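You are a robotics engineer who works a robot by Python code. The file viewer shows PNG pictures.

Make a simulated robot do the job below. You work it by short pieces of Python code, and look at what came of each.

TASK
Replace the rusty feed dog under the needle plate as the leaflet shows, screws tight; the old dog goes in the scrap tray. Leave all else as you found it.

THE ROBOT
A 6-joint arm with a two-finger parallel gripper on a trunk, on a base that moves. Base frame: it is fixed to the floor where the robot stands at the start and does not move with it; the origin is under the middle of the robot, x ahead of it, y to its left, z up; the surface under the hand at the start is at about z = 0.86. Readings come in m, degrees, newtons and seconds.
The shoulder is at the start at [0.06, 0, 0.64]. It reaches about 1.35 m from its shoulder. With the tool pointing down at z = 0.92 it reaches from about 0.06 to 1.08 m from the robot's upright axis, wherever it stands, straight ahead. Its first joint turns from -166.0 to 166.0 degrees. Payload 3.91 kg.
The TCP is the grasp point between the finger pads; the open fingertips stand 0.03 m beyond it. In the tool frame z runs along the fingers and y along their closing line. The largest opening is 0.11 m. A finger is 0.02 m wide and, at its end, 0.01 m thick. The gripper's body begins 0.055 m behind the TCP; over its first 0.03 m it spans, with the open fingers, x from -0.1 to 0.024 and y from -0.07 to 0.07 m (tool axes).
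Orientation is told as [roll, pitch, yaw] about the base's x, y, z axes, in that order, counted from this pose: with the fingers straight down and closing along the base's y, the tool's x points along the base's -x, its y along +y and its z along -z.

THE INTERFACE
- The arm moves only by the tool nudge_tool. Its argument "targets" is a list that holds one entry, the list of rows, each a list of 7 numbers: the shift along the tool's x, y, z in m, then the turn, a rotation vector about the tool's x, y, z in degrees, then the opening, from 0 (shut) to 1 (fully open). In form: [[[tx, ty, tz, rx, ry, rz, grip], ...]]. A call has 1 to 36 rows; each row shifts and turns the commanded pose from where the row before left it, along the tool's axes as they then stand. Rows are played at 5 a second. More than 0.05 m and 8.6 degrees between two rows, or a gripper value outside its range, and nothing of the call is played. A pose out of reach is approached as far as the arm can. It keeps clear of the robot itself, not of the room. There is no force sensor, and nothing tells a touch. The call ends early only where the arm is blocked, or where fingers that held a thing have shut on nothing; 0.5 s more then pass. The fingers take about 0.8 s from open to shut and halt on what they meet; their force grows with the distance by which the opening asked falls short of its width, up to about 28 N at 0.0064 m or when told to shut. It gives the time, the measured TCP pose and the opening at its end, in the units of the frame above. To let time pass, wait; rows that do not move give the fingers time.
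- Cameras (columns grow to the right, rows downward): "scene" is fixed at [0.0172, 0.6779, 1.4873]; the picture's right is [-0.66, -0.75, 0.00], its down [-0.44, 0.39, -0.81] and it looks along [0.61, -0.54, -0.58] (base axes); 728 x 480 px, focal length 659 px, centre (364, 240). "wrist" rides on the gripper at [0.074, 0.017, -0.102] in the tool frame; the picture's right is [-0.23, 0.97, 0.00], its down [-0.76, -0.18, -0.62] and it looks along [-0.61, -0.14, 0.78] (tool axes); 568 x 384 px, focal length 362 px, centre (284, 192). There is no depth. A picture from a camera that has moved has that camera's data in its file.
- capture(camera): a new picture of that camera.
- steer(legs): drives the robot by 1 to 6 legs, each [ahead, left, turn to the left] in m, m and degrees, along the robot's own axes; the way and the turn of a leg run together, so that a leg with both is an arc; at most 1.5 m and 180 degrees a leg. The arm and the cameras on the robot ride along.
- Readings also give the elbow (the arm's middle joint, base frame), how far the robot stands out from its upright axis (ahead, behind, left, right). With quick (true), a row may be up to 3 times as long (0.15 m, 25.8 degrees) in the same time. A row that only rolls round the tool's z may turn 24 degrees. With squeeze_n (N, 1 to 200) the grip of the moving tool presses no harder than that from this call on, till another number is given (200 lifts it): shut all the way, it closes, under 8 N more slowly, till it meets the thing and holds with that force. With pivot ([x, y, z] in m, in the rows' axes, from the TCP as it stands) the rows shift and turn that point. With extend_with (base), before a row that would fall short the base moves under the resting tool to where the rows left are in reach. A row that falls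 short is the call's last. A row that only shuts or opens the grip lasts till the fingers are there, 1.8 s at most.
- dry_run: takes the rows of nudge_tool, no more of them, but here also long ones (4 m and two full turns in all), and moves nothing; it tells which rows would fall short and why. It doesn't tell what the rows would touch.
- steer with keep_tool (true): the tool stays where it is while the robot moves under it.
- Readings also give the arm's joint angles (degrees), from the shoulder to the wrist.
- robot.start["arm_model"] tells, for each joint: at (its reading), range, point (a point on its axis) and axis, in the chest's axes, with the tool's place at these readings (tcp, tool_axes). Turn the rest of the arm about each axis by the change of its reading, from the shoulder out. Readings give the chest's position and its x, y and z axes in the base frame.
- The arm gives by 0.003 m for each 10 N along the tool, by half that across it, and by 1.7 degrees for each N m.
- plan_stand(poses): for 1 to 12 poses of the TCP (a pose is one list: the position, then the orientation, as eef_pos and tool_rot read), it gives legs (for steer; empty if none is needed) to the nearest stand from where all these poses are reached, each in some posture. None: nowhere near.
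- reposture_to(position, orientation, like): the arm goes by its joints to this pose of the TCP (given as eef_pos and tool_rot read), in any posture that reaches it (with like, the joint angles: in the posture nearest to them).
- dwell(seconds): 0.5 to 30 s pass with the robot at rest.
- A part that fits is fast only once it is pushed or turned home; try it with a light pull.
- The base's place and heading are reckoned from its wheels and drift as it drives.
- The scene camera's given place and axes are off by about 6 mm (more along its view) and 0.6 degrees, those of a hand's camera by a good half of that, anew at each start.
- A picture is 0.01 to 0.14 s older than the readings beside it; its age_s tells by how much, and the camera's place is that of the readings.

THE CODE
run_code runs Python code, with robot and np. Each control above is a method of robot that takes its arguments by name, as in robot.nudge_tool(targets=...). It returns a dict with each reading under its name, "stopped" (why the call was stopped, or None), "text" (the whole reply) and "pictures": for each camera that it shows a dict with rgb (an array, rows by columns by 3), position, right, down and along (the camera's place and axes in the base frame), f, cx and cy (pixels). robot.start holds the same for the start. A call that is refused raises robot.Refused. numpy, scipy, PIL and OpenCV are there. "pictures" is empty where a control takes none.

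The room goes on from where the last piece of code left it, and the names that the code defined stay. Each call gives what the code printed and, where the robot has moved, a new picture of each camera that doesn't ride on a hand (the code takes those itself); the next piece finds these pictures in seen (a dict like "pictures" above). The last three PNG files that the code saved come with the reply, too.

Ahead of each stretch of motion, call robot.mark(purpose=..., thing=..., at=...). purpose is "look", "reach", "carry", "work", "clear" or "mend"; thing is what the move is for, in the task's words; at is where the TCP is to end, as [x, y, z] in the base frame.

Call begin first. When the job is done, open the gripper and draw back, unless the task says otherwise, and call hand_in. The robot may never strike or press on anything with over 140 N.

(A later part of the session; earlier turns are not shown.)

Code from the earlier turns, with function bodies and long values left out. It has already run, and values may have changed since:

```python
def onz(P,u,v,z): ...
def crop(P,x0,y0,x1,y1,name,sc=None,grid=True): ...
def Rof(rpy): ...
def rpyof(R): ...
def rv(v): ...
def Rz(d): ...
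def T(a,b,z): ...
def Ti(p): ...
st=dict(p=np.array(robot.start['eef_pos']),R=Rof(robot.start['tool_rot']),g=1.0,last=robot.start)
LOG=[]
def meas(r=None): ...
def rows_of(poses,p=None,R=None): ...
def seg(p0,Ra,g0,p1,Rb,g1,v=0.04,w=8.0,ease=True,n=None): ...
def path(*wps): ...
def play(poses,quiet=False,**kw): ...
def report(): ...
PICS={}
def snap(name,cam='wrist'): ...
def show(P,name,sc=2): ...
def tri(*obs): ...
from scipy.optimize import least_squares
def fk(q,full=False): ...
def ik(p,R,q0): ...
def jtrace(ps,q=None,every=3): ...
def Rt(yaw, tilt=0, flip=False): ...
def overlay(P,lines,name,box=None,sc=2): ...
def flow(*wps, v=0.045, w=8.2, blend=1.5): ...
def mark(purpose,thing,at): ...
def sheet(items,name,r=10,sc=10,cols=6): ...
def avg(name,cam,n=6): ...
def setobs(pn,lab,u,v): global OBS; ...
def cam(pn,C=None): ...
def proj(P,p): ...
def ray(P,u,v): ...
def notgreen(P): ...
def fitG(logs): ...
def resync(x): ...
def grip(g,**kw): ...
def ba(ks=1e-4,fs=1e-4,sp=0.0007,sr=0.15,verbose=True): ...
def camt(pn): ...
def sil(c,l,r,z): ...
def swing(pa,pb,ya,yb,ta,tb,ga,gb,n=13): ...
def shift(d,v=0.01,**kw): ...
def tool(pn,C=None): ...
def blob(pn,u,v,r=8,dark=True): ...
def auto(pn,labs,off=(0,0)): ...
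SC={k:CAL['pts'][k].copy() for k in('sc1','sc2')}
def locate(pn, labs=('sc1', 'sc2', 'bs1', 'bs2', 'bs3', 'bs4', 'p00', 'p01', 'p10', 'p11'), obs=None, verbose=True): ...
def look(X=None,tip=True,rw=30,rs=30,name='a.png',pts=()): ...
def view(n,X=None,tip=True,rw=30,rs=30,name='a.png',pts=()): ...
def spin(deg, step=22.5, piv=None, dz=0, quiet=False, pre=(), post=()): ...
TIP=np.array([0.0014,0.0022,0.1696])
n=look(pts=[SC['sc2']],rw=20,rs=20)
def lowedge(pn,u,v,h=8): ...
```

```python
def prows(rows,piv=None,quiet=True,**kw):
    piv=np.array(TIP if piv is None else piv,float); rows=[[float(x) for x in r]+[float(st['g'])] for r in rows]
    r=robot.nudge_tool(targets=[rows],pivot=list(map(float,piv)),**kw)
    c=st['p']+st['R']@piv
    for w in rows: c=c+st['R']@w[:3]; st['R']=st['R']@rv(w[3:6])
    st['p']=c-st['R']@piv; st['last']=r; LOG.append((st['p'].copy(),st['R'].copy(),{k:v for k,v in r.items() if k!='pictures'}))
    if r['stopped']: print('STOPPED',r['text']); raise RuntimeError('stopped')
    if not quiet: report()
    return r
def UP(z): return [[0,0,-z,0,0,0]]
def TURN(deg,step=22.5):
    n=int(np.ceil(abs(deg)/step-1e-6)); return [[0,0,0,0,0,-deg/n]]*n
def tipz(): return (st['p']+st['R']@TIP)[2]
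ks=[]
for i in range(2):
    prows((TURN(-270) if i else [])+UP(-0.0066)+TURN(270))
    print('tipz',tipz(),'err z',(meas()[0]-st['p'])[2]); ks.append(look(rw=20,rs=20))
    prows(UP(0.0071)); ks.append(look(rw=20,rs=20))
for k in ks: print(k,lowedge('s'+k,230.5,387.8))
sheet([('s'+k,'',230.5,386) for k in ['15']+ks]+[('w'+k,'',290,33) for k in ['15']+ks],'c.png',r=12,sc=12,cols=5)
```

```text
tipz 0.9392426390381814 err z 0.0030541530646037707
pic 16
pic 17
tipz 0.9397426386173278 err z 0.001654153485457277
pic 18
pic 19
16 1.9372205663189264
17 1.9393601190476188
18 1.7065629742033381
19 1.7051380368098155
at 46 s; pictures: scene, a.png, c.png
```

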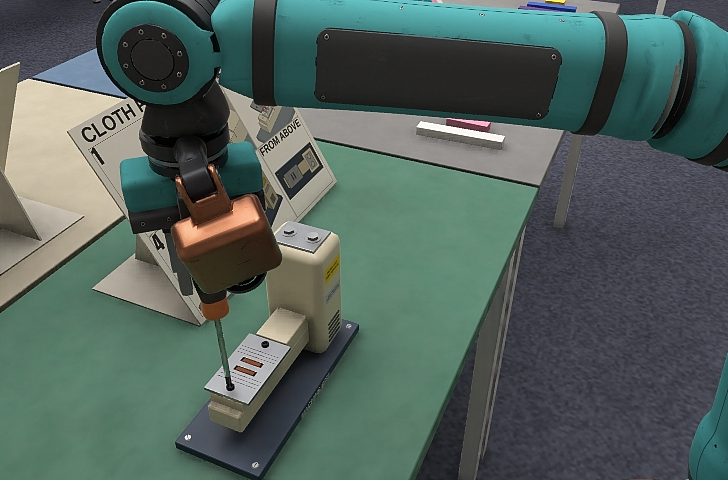

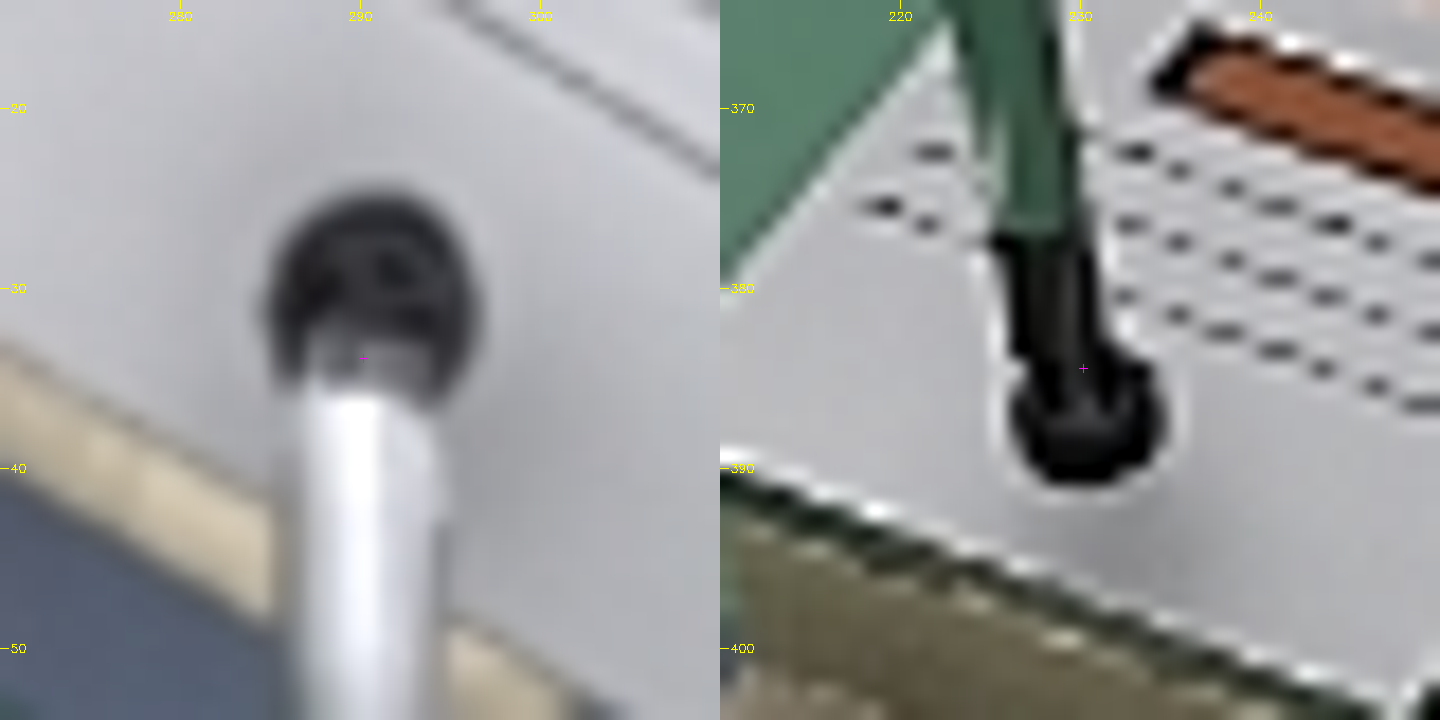

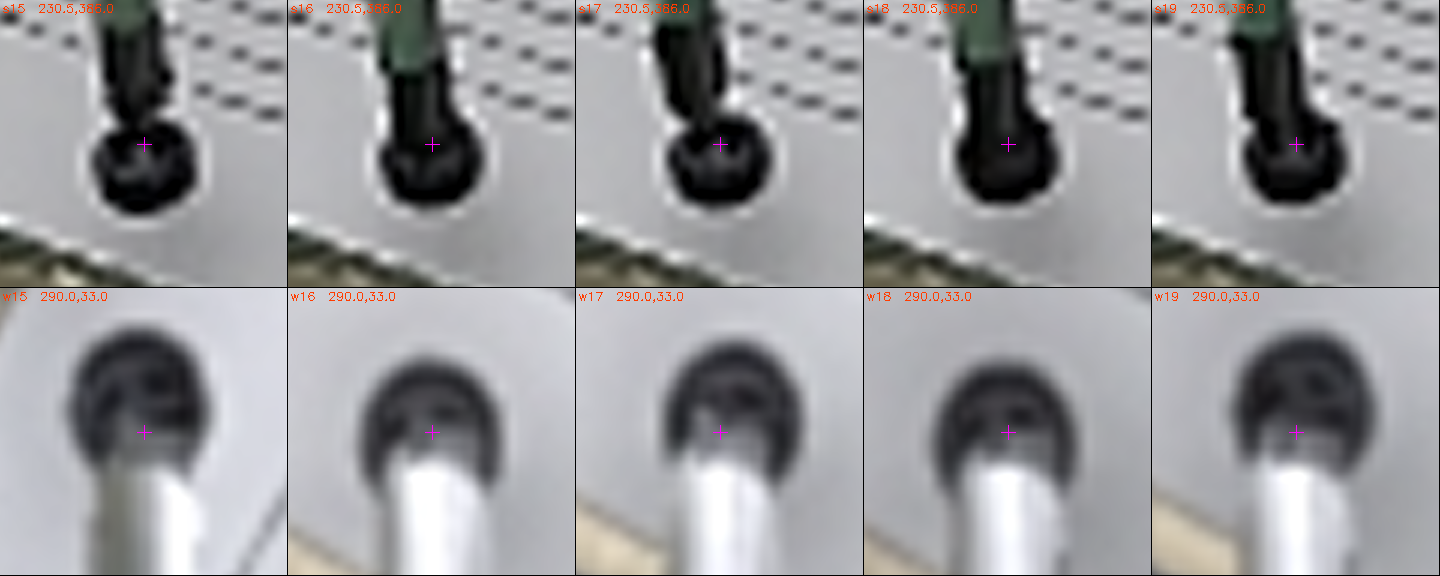

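```python
report(); print([PICS['s'+k]['age_s'] for k in ks])
k=look(rw=20,rs=20); print(lowedge('s'+k,230.5,387.8), robot.capture(camera='wrist').keys())
```

```text
t 46.1 pos [0.4722 0.4565 1.1174] tab [0.6209 0.2142 1.1174] rot [-0.1, -0.1, 157.2] grip 0.0328 
  err mm(tab) [-0.0178  0.2538  0.9542] deg [0.06 0.05 0.3 ] j [-48.0, 2.4, 0.0, 82.7, 0.1, 94.8, -109.2]
[0.028, 0.03, 0.023, 0.024]
pic 20
1.7102446483180431 dict_keys(['stopped', 'text', 'taken', 'pictures'])
at 46 s; pictures: a.png
```

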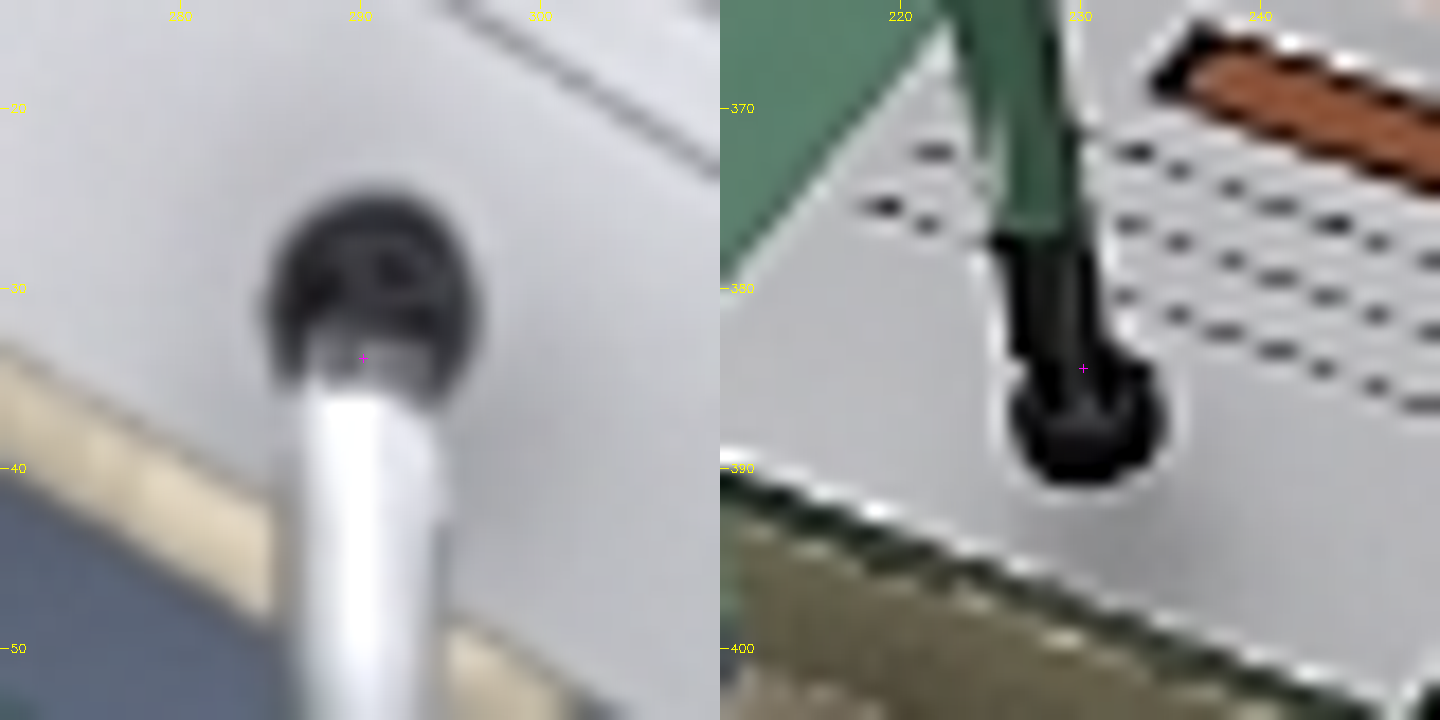

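```python
def orange(pn):
    a=PICS[pn]['rgb'].astype(float); return np.clip(((a[...,0]-a[...,1])/(a[...,0]+10)-0.05)/0.25,0,1)
def handle(pn):
    m=orange(pn); out=[]
    for (x0,y0,x1,y1) in((255,68,325,112),(235,155,348,225)):
        w=m[y0:y1,x0:x1]; Y,X=np.mgrid[y0:y1,x0:x1]+.5; out+=[(w*X).sum()/w.sum(),(w*Y).sum()/w.sum(),w.sum()]
    return np.array(out).round(2)
for k in range(9,21): print(k,handle('w%d'%k))
for k in (14,16,17,18,19): locate('w%d'%k,obs=auto('w%d'%k,['bs2','bs3','p01','p11']))
locate('w15',obs=auto('w15',['sc1','bs2','bs4','d1','p01','p10']))
```

```text
9 [ 290.18   86.86  896.31  291.59  197.46 5741.04]
10 [ 291.63   86.9   940.65  291.    196.19 5802.01]
11 [ 291.52   86.9   943.39  291.12  196.21 5804.49]
12 [ 291.44   86.78  947.93  291.17  196.28 5795.06]
13 [ 285.95   84.49 1064.79  291.04  196.49 5785.52]
14 [ 290.17   86.33  963.48  290.9   196.48 5849.2 ]
15 [ 291.48   86.67  943.23  291.16  196.31 5778.91]
16 [ 290.13   86.26  964.39  290.86  196.54 5838.31]
17 [ 290.05   86.35  958.3   290.85  196.54 5839.24]
18 [ 290.04   86.35  964.04  290.84  196.54 5844.33]
19 [ 289.95   86.45  955.72  290.85  196.54 5850.21]
20 [ 289.99   86.48  957.38  290.88  196.54 5847.87]
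w14 true-cmd mm(tab) [ 0.1 -0.8  2.5] [0.04 0.08 0.06] res 3.0
w16 true-cmd mm(tab) [ 0.2 -0.6  2.7] [0.1  0.06 0.04] res 2.2
w17 true-cmd mm(tab) [ 1.1 -0.5  1.3] [ 0.12 -0.01  0.03] res 3.2
w18 true-cmd mm(tab) [ 0.2 -0.7  3.2] [0.07 0.05 0.07] res 3.4
w19 true-cmd mm(tab) [ 0.3 -0.1  1.5] [ 0.06 -0.    0.12] res 3.4
w15 true-cmd mm(tab) [ 0.5 -0.9  0.6] [-0.11  0.04  0.11] res 0.9
at 46 s; pictures: none, as the robot has not moved
```

```python
ks=[]
def stroke_out(rewind=True,rise=0.0005):
    prows((TURN(-270) if rewind else [])+UP(-0.0066)+TURN(270)+UP(0.0066+rise))
    k=look(rw=20,rs=20); return k
def lowedge(pn,u,v0,v1=None):
    g=PICS[pn]['rgb'].astype(float).mean(2); u0=int(round(u)); v1=int(round(v0))+6
    col=g[v1-16:v1,u0-1:u0+2].mean(1); bg=np.median(g[v1-3:v1,u0+4:u0+8]); th=(bg+30)/2
    i=np.where(col<th)[0].max(); return round(v1-16+i+0.5+((th-col[i])/(col[i+1]-col[i]) if i<15 else 0),2)
for i in range(2): ks.append(stroke_out())
for k in ['3','15','17','19']+ks: print(k,lowedge('s'+k,229.6,387.8))
sheet([('s'+k,'',230.5,384) for k in ['15','17','19']+ks]+[('w'+k,'',290,33) for k in ['15','17','19']+ks],'c.png',r=12,sc=12,cols=5)
```

```text
pic 21
pic 22
3 391.99
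15 391.94
17 391.34
19 391.07
21 391.06
22 391.08
at 57 s; pictures: scene, a.png, c.png
```

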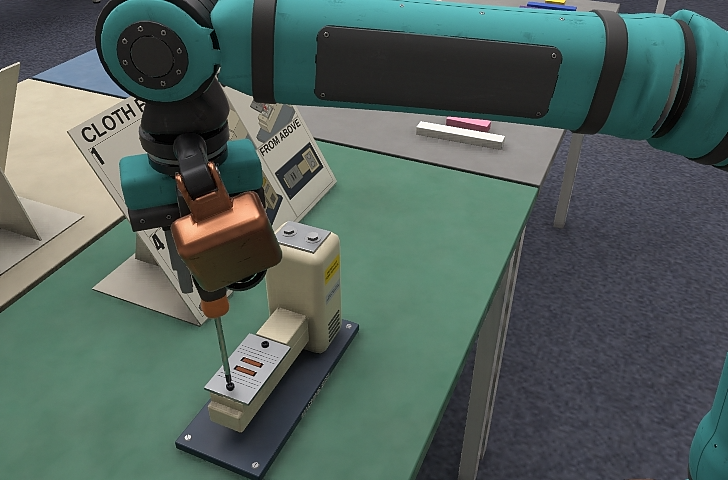

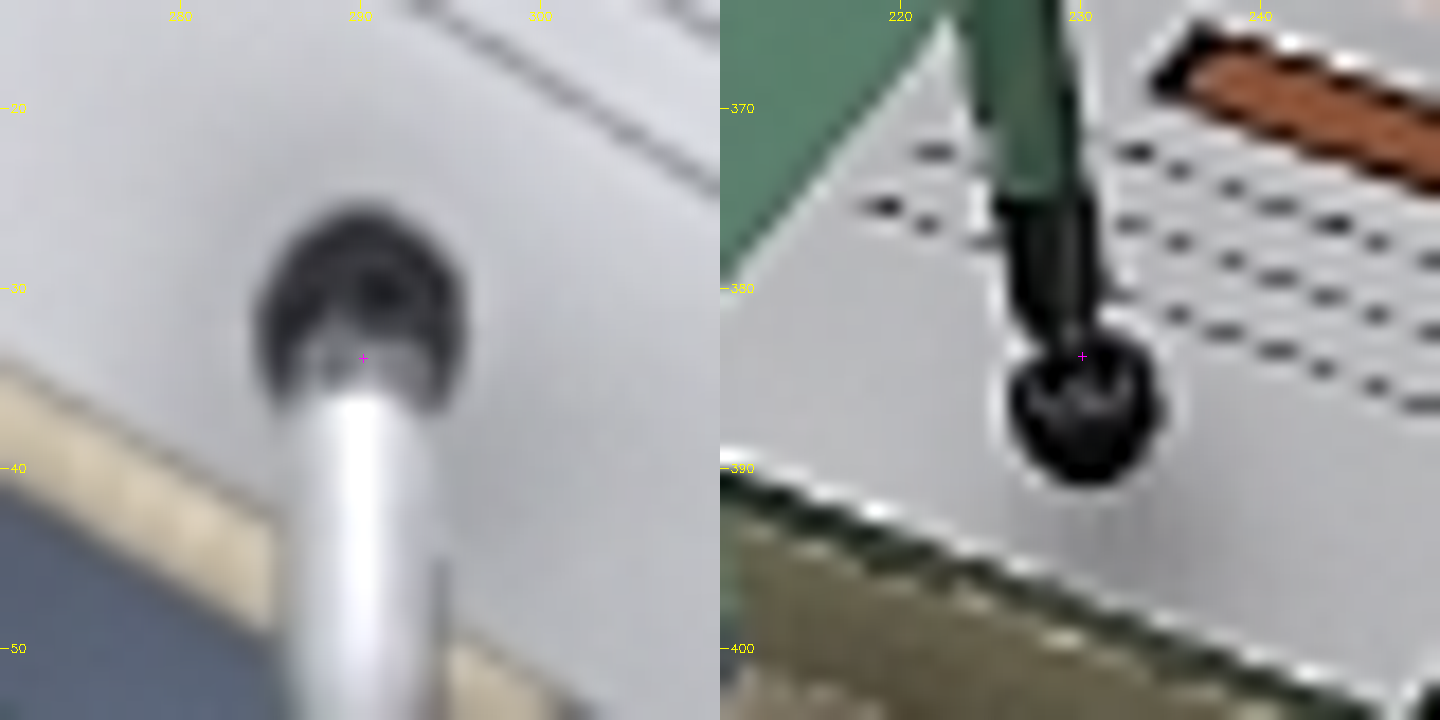

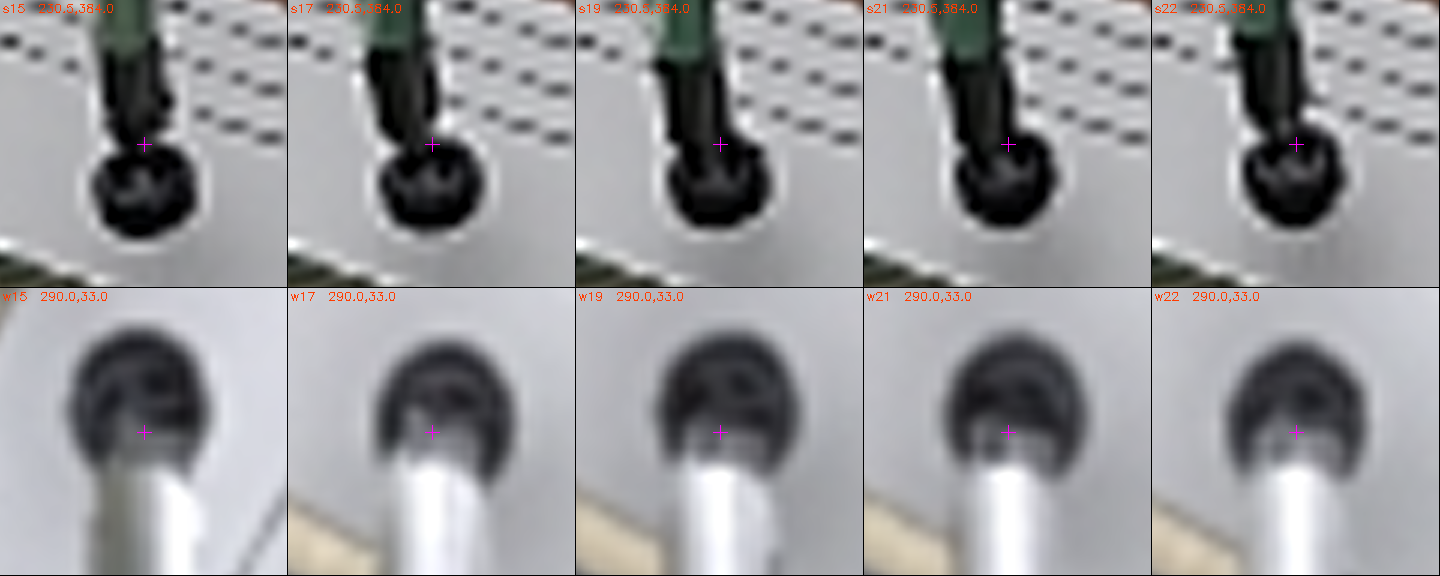

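```python
def headv(pn,u,v):
    # height of the head from its right-hand rim
    g=PICS[pn]['rgb'].astype(float).mean(2); u0=int(round(u+1.6)); v0=int(round(v))
    a=g[v0-5:v0+5,u0:u0+4]; w=np.clip((130-a)/90,0,1); return round(float((w*(np.arange(v0-5,v0+5)[:,None]+.5)).sum()/w.sum()),2)
for i in range(1): ks.append(stroke_out())
for k in ['3','15','17','19']+ks: print(k,headv('s'+k,230.5,387))
sheet([('s'+k,'',230.5,384) for k in ['17','19']+ks]+[('w'+k,'',290,33) for k in ['17','19']+ks],'c.png',r=12,sc=12,cols=5)
```

```text
pic 23
3 388.06
15 387.63
17 387.38
19 387.07
21 386.71
22 386.66
23 386.58
at 63 s; pictures: scene, a.png, c.png
```

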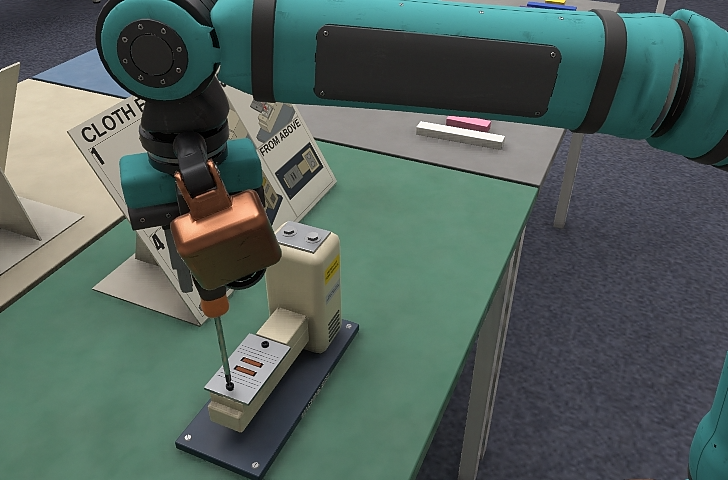

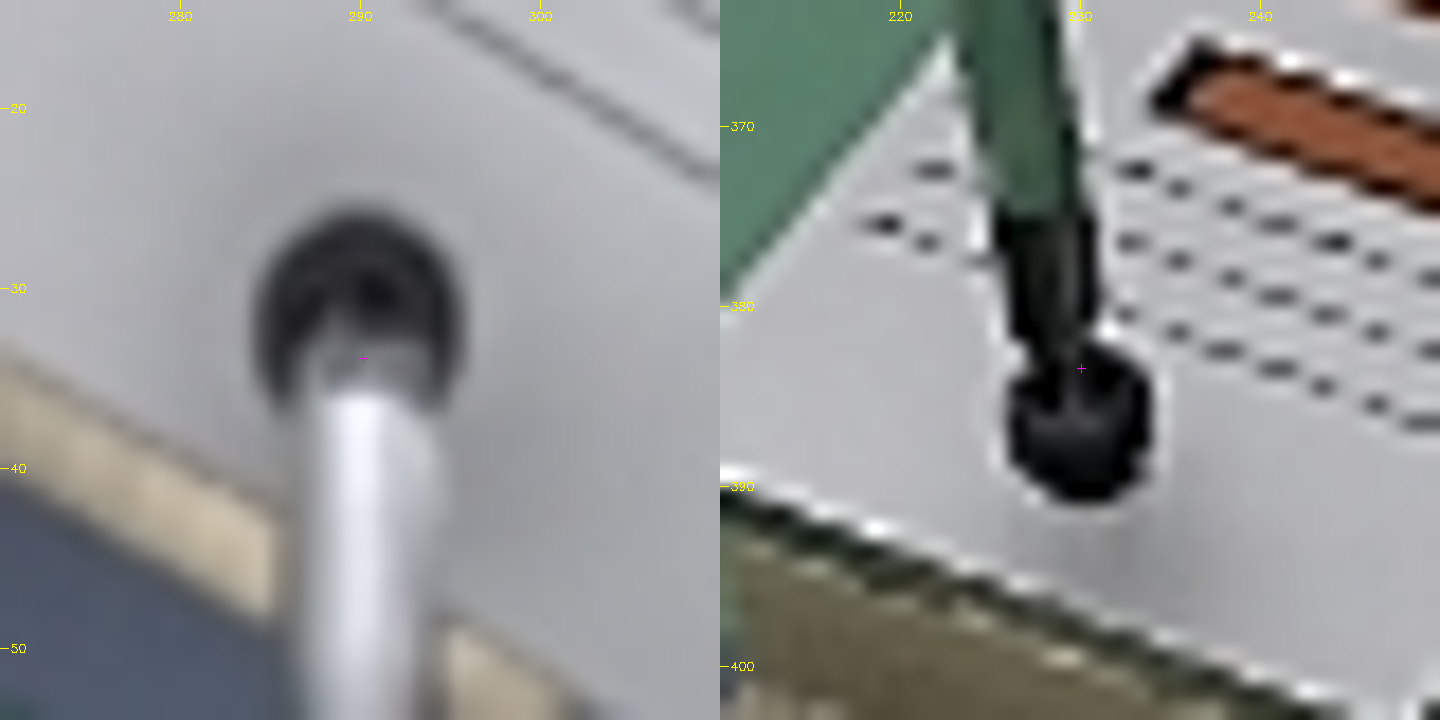

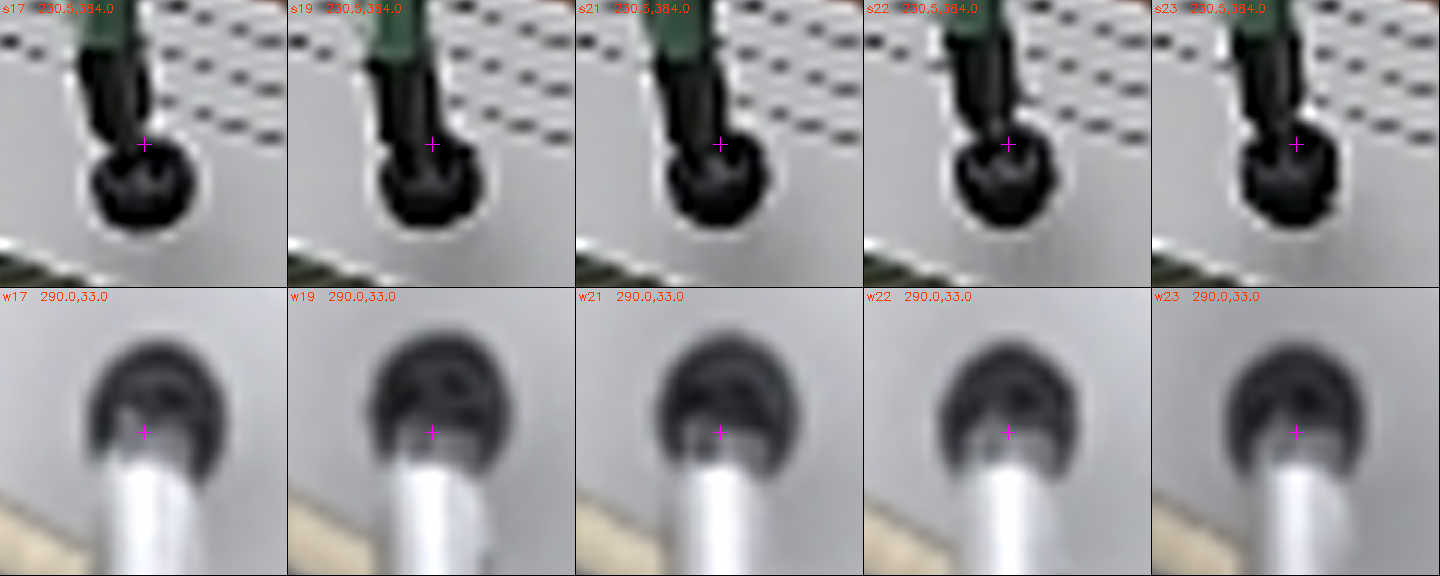

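```python
from scipy.ndimage import gaussian_filter
from scipy.spatial import ConvexHull
def projN(c,X):
    q=X-c['position']; a=q@c['along']; return np.c_[c['cx']+c['f']*(q@c['right'])/a,c['cy']+c['f']*(q@c['down'])/a]
ang=np.linspace(0,2*np.pi,40,endpoint=False); circ=np.c_[np.cos(ang),np.sin(ang),0*ang]
def sdf(pts,G):
    e=ConvexHull(pts).equations; return (G@e[:,:2].T+e[:,2]).max(-1)
ZP=0.9388
def headfit(pn,key,fixed=None,masktip=True,lat=False):
    c=cam('s3'); B=SC[key].copy(); B[2]=ZP; u,v=proj(c,SC[key]); u0,v0=int(u)-7,int(v)-9
    g=PICS[pn]['rgb'].astype(float).mean(2)[v0:v0+16,u0:u0+15]; Y,X=np.mgrid[v0:v0+16,u0:u0+15]+.5; G=np.stack([X,Y],-1)
    obs=np.clip((160-g)/125,0,1); m=np.hypot(X-u,Y-v+1)<6.6
    if masktip: m&=~((Y<v-3)&(X<u+1)&(X>u-5.5))
    if key=='sc1': m&=(Y-v)>-6+0.3*(X-u)
    m&=np.hypot(X-u,Y-v+1)>2.8
    def model(h,r,hh,da,db,s=0):
        b=B+T(da,db,0); t=b+c['right']*s
        d=sdf(projN(c,np.r_[t+circ*r+[0,0,h],t+circ*r+[0,0,h+hh]]),G)
        d=np.minimum(d,sdf(projN(c,b+circ*RH),G)); return np.clip(0.5-d/0.9,0,1)
    if fixed is None:
        s=least_squares(lambda x:(model(0,*x)-obs)[m],[0.0042,0.003,0,0],x_scale=1e-3,diff_step=None); return s.x
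    s=least_squares(lambda x:(model(x[0],*fixed,s=x[1] if lat else 0)-obs)[m],[0.001,0],x_scale=1e-3); return (s.x*1000).round(2),round(s.cost,2)
RH=0.0028
F2=headfit('s3','sc2',masktip=False);F1=headfit('s3','sc1',masktip=False);print(F2*1000,F1*1000)
for RH in (0.0024,0.0028):
  for k in ['3','11','15','17','19']+ks: print(RH,k,headfit('s'+k,'sc2',F2,lat=True))
```

```text
[ 4.3089  2.2882 -0.1704 -0.2377] [ 4.3175  2.8446  0.1224 -0.2837]
0.0024 3 (array([0., 0.]), np.float64(0.32))
0.0024 11 (array([-0.06,  0.04]), np.float64(1.82))
0.0024 15 (array([0.4 , 0.03]), np.float64(2.45))
0.0024 17 (array([ 1.09, -0.03]), np.float64(0.31))
0.0024 19 (array([ 1.68, -0.  ]), np.float64(0.57))
0.0024 21 (array([ 2.  , -0.05]), np.float64(0.65))
0.0024 22 (array([ 2.1 , -0.03]), np.float64(1.28))
0.0024 23 (array([ 1.98, -0.25]), np.float64(1.36))
0.0028 3 (array([0., 0.]), np.float64(0.32))
0.0028 11 (array([-0.06,  0.04]), np.float64(1.82))
0.0028 15 (array([0.4 , 0.03]), np.float64(2.45))
0.0028 17 (array([ 1.09, -0.03]), np.float64(0.31))
0.0028 19 (array([ 1.72, -0.01]), np.float64(0.57))
0.0028 21 (array([ 2.27, -0.08]), np.float64(0.37))
0.0028 22 (array([ 2.96, -0.07]), np.float64(0.66))
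0.0028 23 (array([ 3.15, -0.38]), np.float64(0.49))
at 63 s; pictures: none, as the robot has not moved
```

```python
def tipath(t1,dyaw,n,arc=0.0):
    t0=st['p']+st['R']@TIP; out=[]
    for k in range(1,n+1):
        s=k/n; e=s*s*(3-2*s); R=Rz(dyaw*s)@st['R']; t=t0+(t1-t0)*e+[0,0,arc*np.sin(np.pi*s)]; out.append((t-R@TIP,R,st['g']))
    return out
t2=st['p']+st['R']@TIP; print(Ti(t2-SC['sc2'])); OFF=(t2-SC['sc2'])*[1,1,0]
t1=SC['sc1']+OFF; t1[2]=0.946
ps=tipath(t1,-223,11,0.01); mark('reach','inner screw',ps[-1][0])
play(ps,quick=True)
n=look(pts=[SC['sc1']],rw=20,rs=20); show(PICS['w'+n],'b.png')
```

```text
[-0.0008  0.0003  0.0077]
t 65.7 pos [0.5011 0.3866 1.1181] tab [0.6175 0.1386 1.1181] rot [0.0, 0.0, -66.0] grip 0.0332 
  err mm(tab) [0.7374 0.2977 2.4968] deg [ 0.06 -0.05  0.1 ] j [-41.1, -0.4, 0.0, 85.7, 0.1, 94.6, 107.1]
pic 24
at 66 s; pictures: scene, a.png, b.png
```

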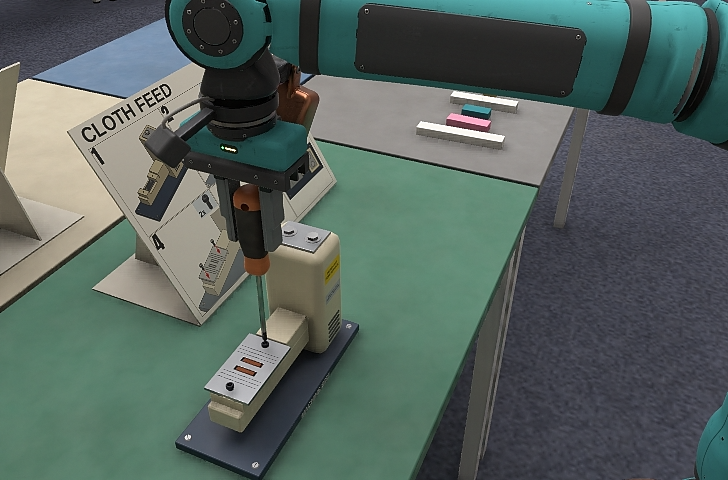

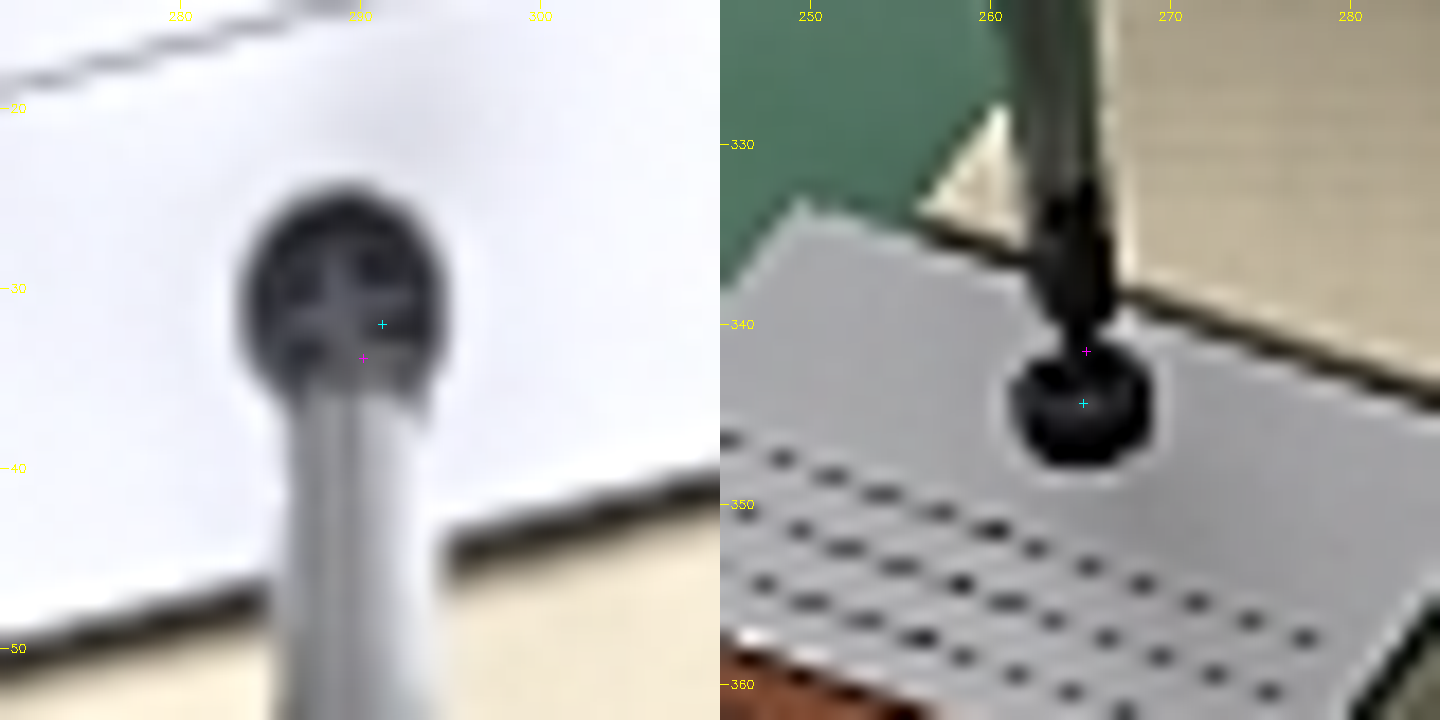

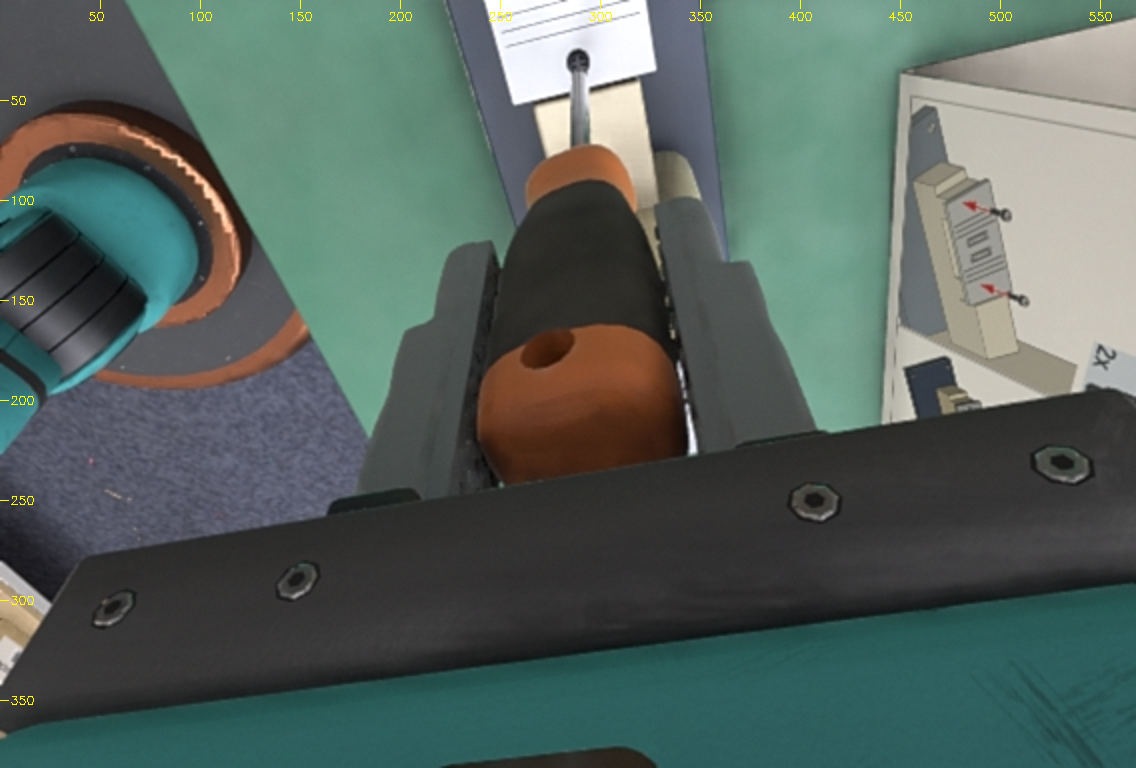

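```python
mark('work','inner screw',st['p']-[0,0,0.007])
RH=0.0028
prows([[0.00014,-0.0006,0.0072,0,0,0]]+TURN(90,15)+TURN(180)+UP(0.0072))
k=look(rw=20,rs=20); ks=[k]; print(headfit('s'+k,'sc1',F1,lat=True),headfit('s24','sc2',F2,lat=True,masktip=False))
ks.append(stroke_out(rise=0.0006)); print(headfit('s'+ks[-1],'sc1',F1,lat=True))
sheet([('s'+k,'',265,342) for k in ['24']+ks]+[('w'+k,'',290,33) for k in ['24']+ks],'c.png',r=12,sc=12,cols=3)
```

```text
pic 25
(array([ 0.37, -0.01]), np.float64(1.28)) (array([ 3.35, -0.4 ]), np.float64(0.68))
pic 26
(array([ 0.85, -0.01]), np.float64(0.97))
at 75 s; pictures: scene, a.png, c.png
```

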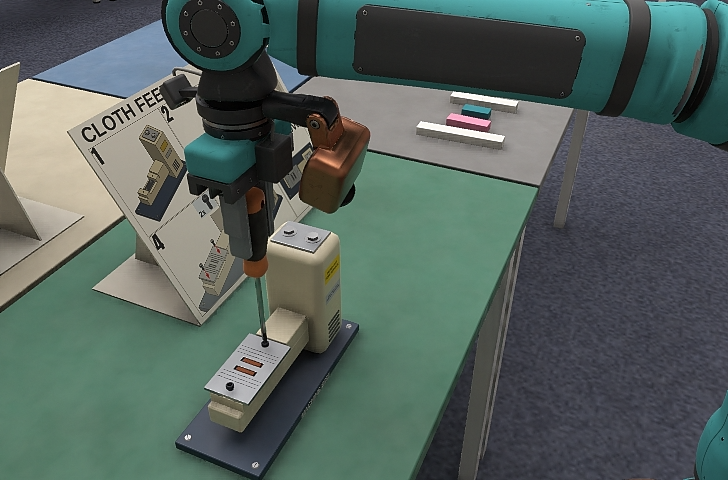

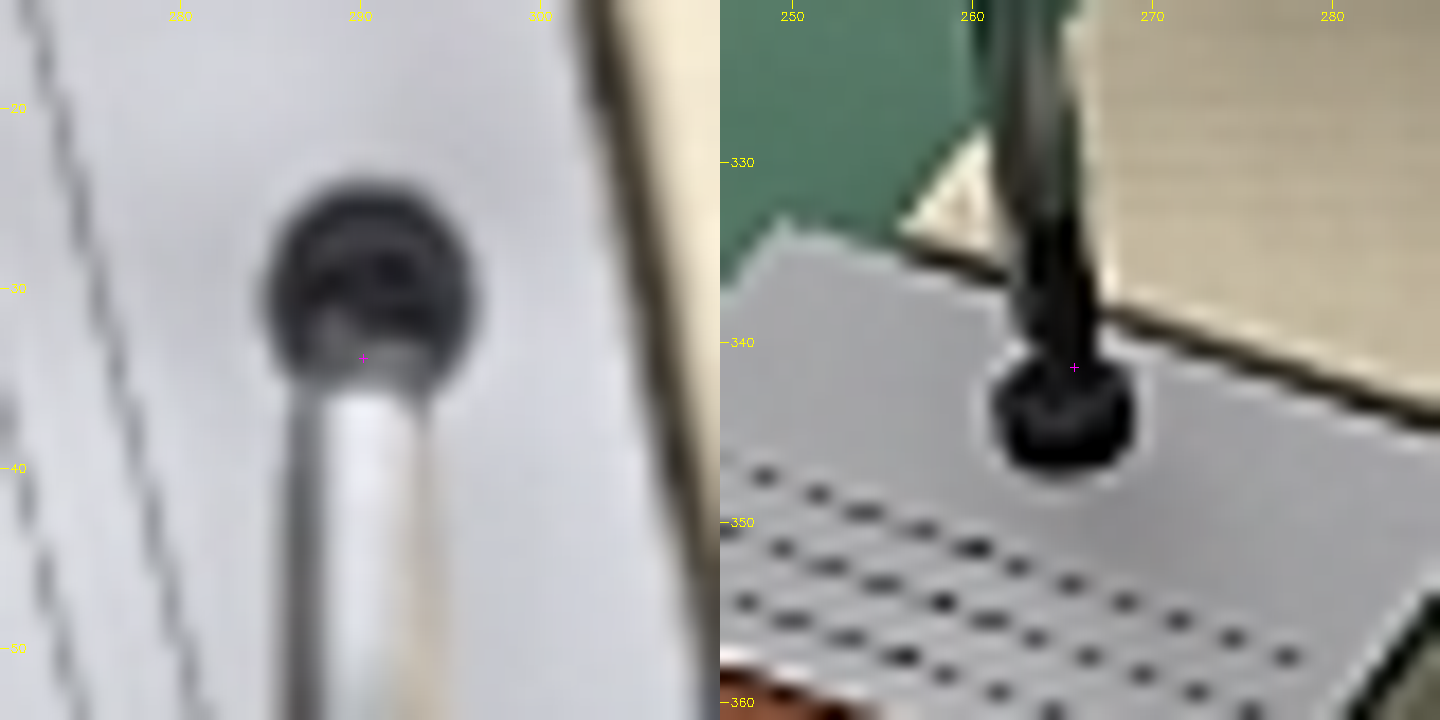

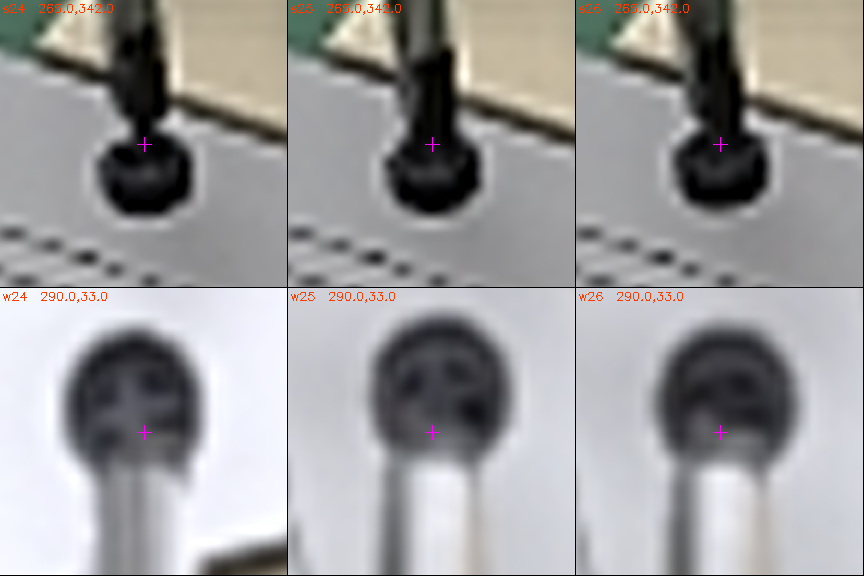

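```python
for i in range(4):
    ks.append(stroke_out(rise=0.00055)); print(headfit('s'+ks[-1],'sc1',F1,lat=True),headfit('s'+ks[-1],'sc2',F2,lat=True,masktip=False))
sheet([('s'+k,'',265,342) for k in ks]+[('w'+k,'',290,33) for k in ks]+[('s'+k,'',230,386) for k in ks],'c.png',r=11,sc=11,cols=6)
```

```text
pic 27
(array([ 1.21, -0.04]), np.float64(1.48)) (array([ 3.35, -0.4 ]), np.float64(0.66))
pic 28
(array([ 1.69, -0.05]), np.float64(1.18)) (array([ 3.35, -0.4 ]), np.float64(0.67))
pic 29
(array([2.34, 0.  ]), np.float64(0.97)) (array([ 3.35, -0.4 ]), np.float64(0.66))
pic 30
(array([ 2.19, -0.04]), np.float64(0.72)) (array([ 3.35, -0.4 ]), np.float64(0.65))
at 98 s; pictures: scene, a.png, c.png
```

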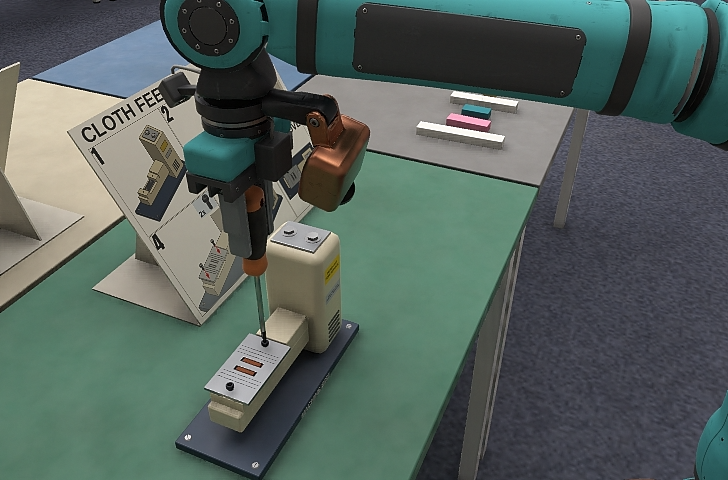

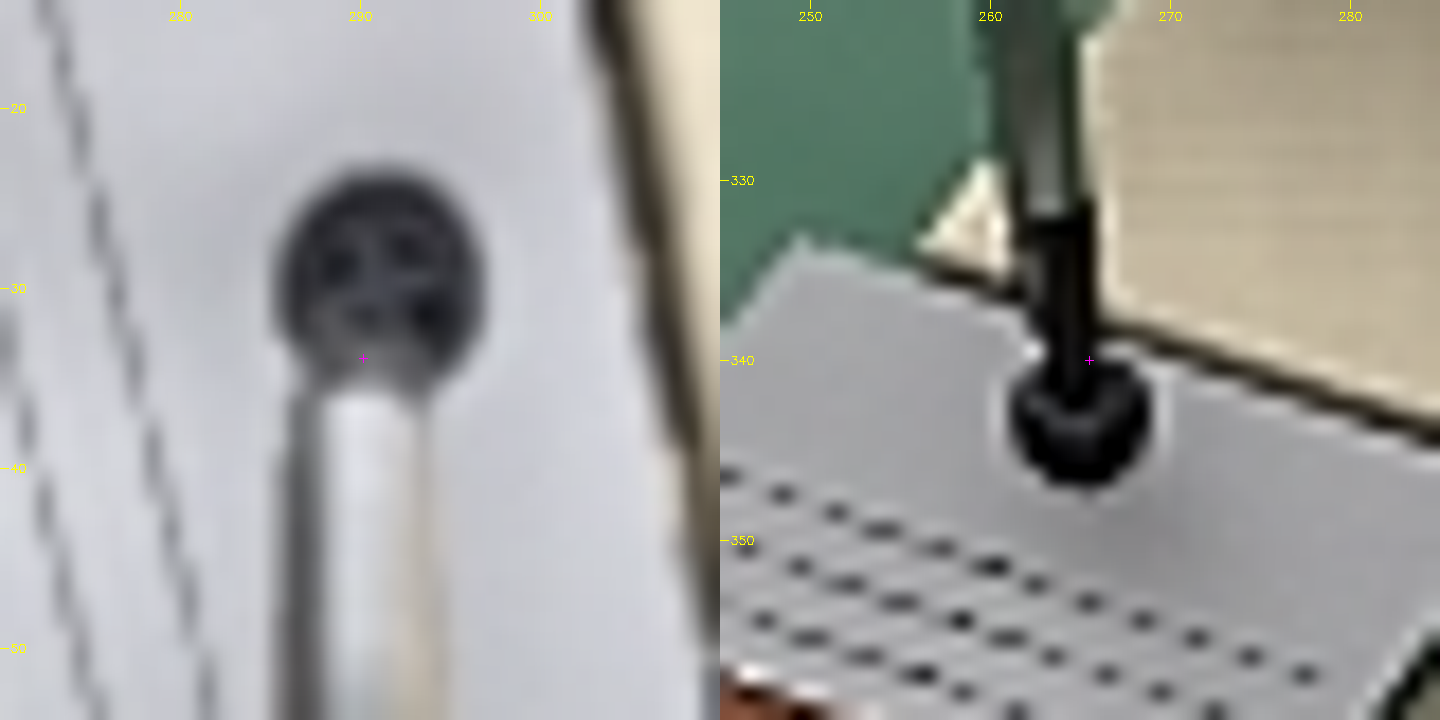

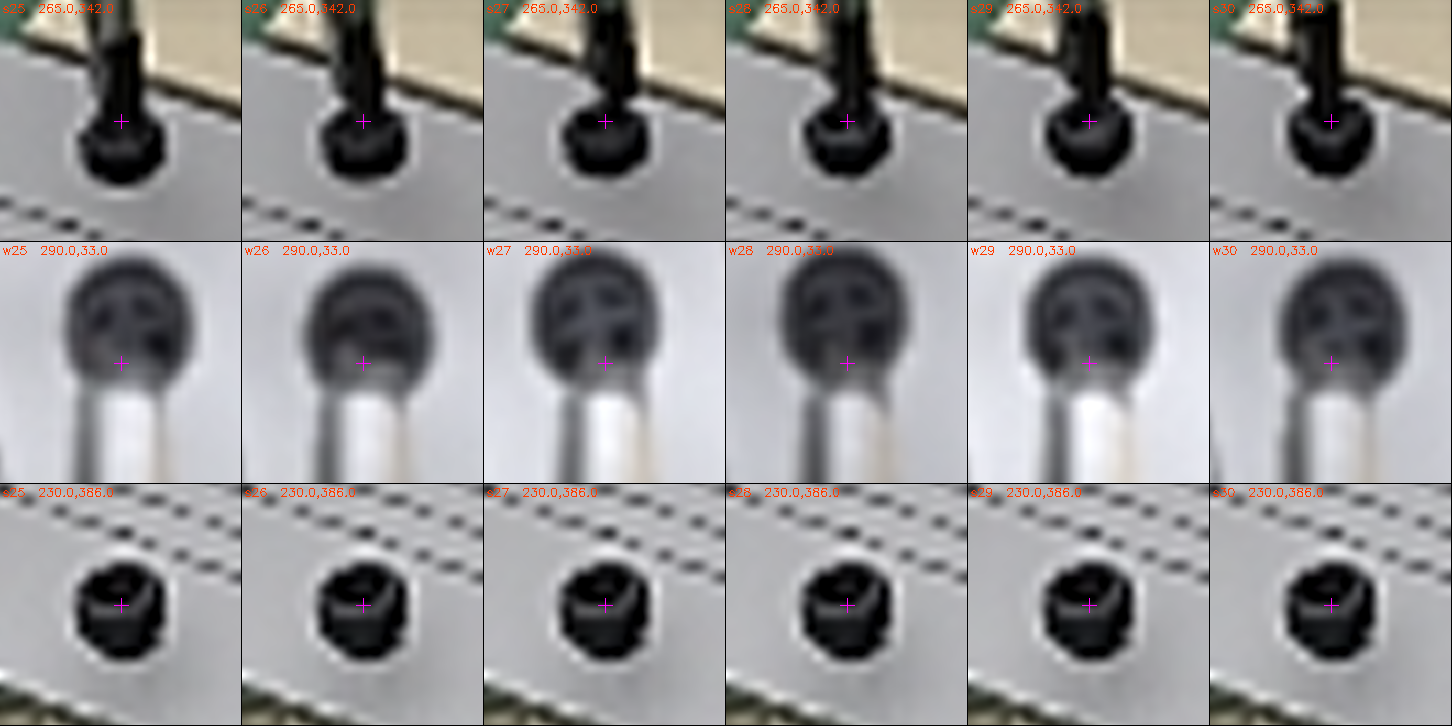

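```python
def headpx(pn,u=290,v=31.5):
    # circle fit to the visible rim of the head in a wrist picture
    from scipy.ndimage import map_coordinates
    g=PICS[pn]['rgb'].astype(float).mean(2)
    for it in range(3):
        P=[]
        for a in np.radians(np.arange(-200,21,10)):
            rr=np.arange(3,10,0.1); pr=map_coordinates(g,[v+rr*np.sin(a)-.5,u+rr*np.cos(a)-.5],order=1); th=(pr[-10:].mean()+pr.min())/2; r=rr[np.where(pr<th)[0].max()]; P.append([u+r*np.cos(a),v+r*np.sin(a)])
        P=np.array(P); s=least_squares(lambda x:np.hypot(*(P-x[:2]).T)-x[2],[u,v,6],loss='soft_l1',f_scale=0.3); u,v=s.x[:2]
    return s.x.round(2)
for k in (11,12,13,14,15,16,17,18,19,21,22,23,24,25,26,27,28,29,30): print(k,headpx('w%d'%k))
prows(TURN(-270)+UP(-0.0078))
k1=look(rw=20,rs=20); print(headpx('w'+k1),tipz(),(meas()[0]-st['p'])[2])
prows(TURN(270))
k2=look(rw=20,rs=20); print(headpx('w'+k2),tipz(),(meas()[0]-st['p'])[2])
prows(UP(0.009))
k3=look(rw=20,rs=20)
for k in (k1,k2,k3): print(headfit('s'+k,'sc1',F1,lat=True),headfit('s'+k,'sc2',F2,lat=True,masktip=False))
kk=['29','30',k1,k2,k3]
sheet([('s'+k,'',265,342) for k in kk]+[('w'+k,'',290,33) for k in kk],'c.png',r=12,sc=12,cols=5)
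```

```text
11 [289.84  31.53   5.68]
12 [289.91  33.23   5.83]
13 [289.81  33.28   5.68]
14 [289.91  33.36   5.87]
15 [289.56  30.22   5.65]
16 [289.91  33.05   5.84]
17 [291.12  31.47   5.72]
18 [289.78  33.33   5.88]
19 [290.72  30.63   5.74]
21 [290.71  30.85   5.71]
22 [290.12  31.66   5.72]
23 [289.98  31.69   5.73]
24 [289.11  30.47   5.68]
25 [290.73  29.21   5.75]
26 [290.56  30.02   5.69]
27 [289.12  28.53   5.75]
28 [289.74  28.17   5.74]
29 [290.08  29.1    5.76]
30 [291.15  29.42   5.72]
pic 31
[289.79  33.03   5.81] 0.9410006373010125 0.0020961548017726095
pic 32
[289.67  33.06   5.94] 0.9410006373010125 0.002399036029864021
pic 33
(array([ 2.69, -0.08]), np.float64(1.01)) (array([ 3.35, -0.4 ]), np.float64(0.67))
(array([ 3.12, -0.06]), np.float64(0.92)) (array([ 3.35, -0.4 ]), np.float64(0.65))
(array([ 3.04, -0.08]), np.float64(0.73)) (array([ 3.35, -0.4 ]), np.float64(0.65))
at 105 s; pictures: scene, a.png, c.png
```

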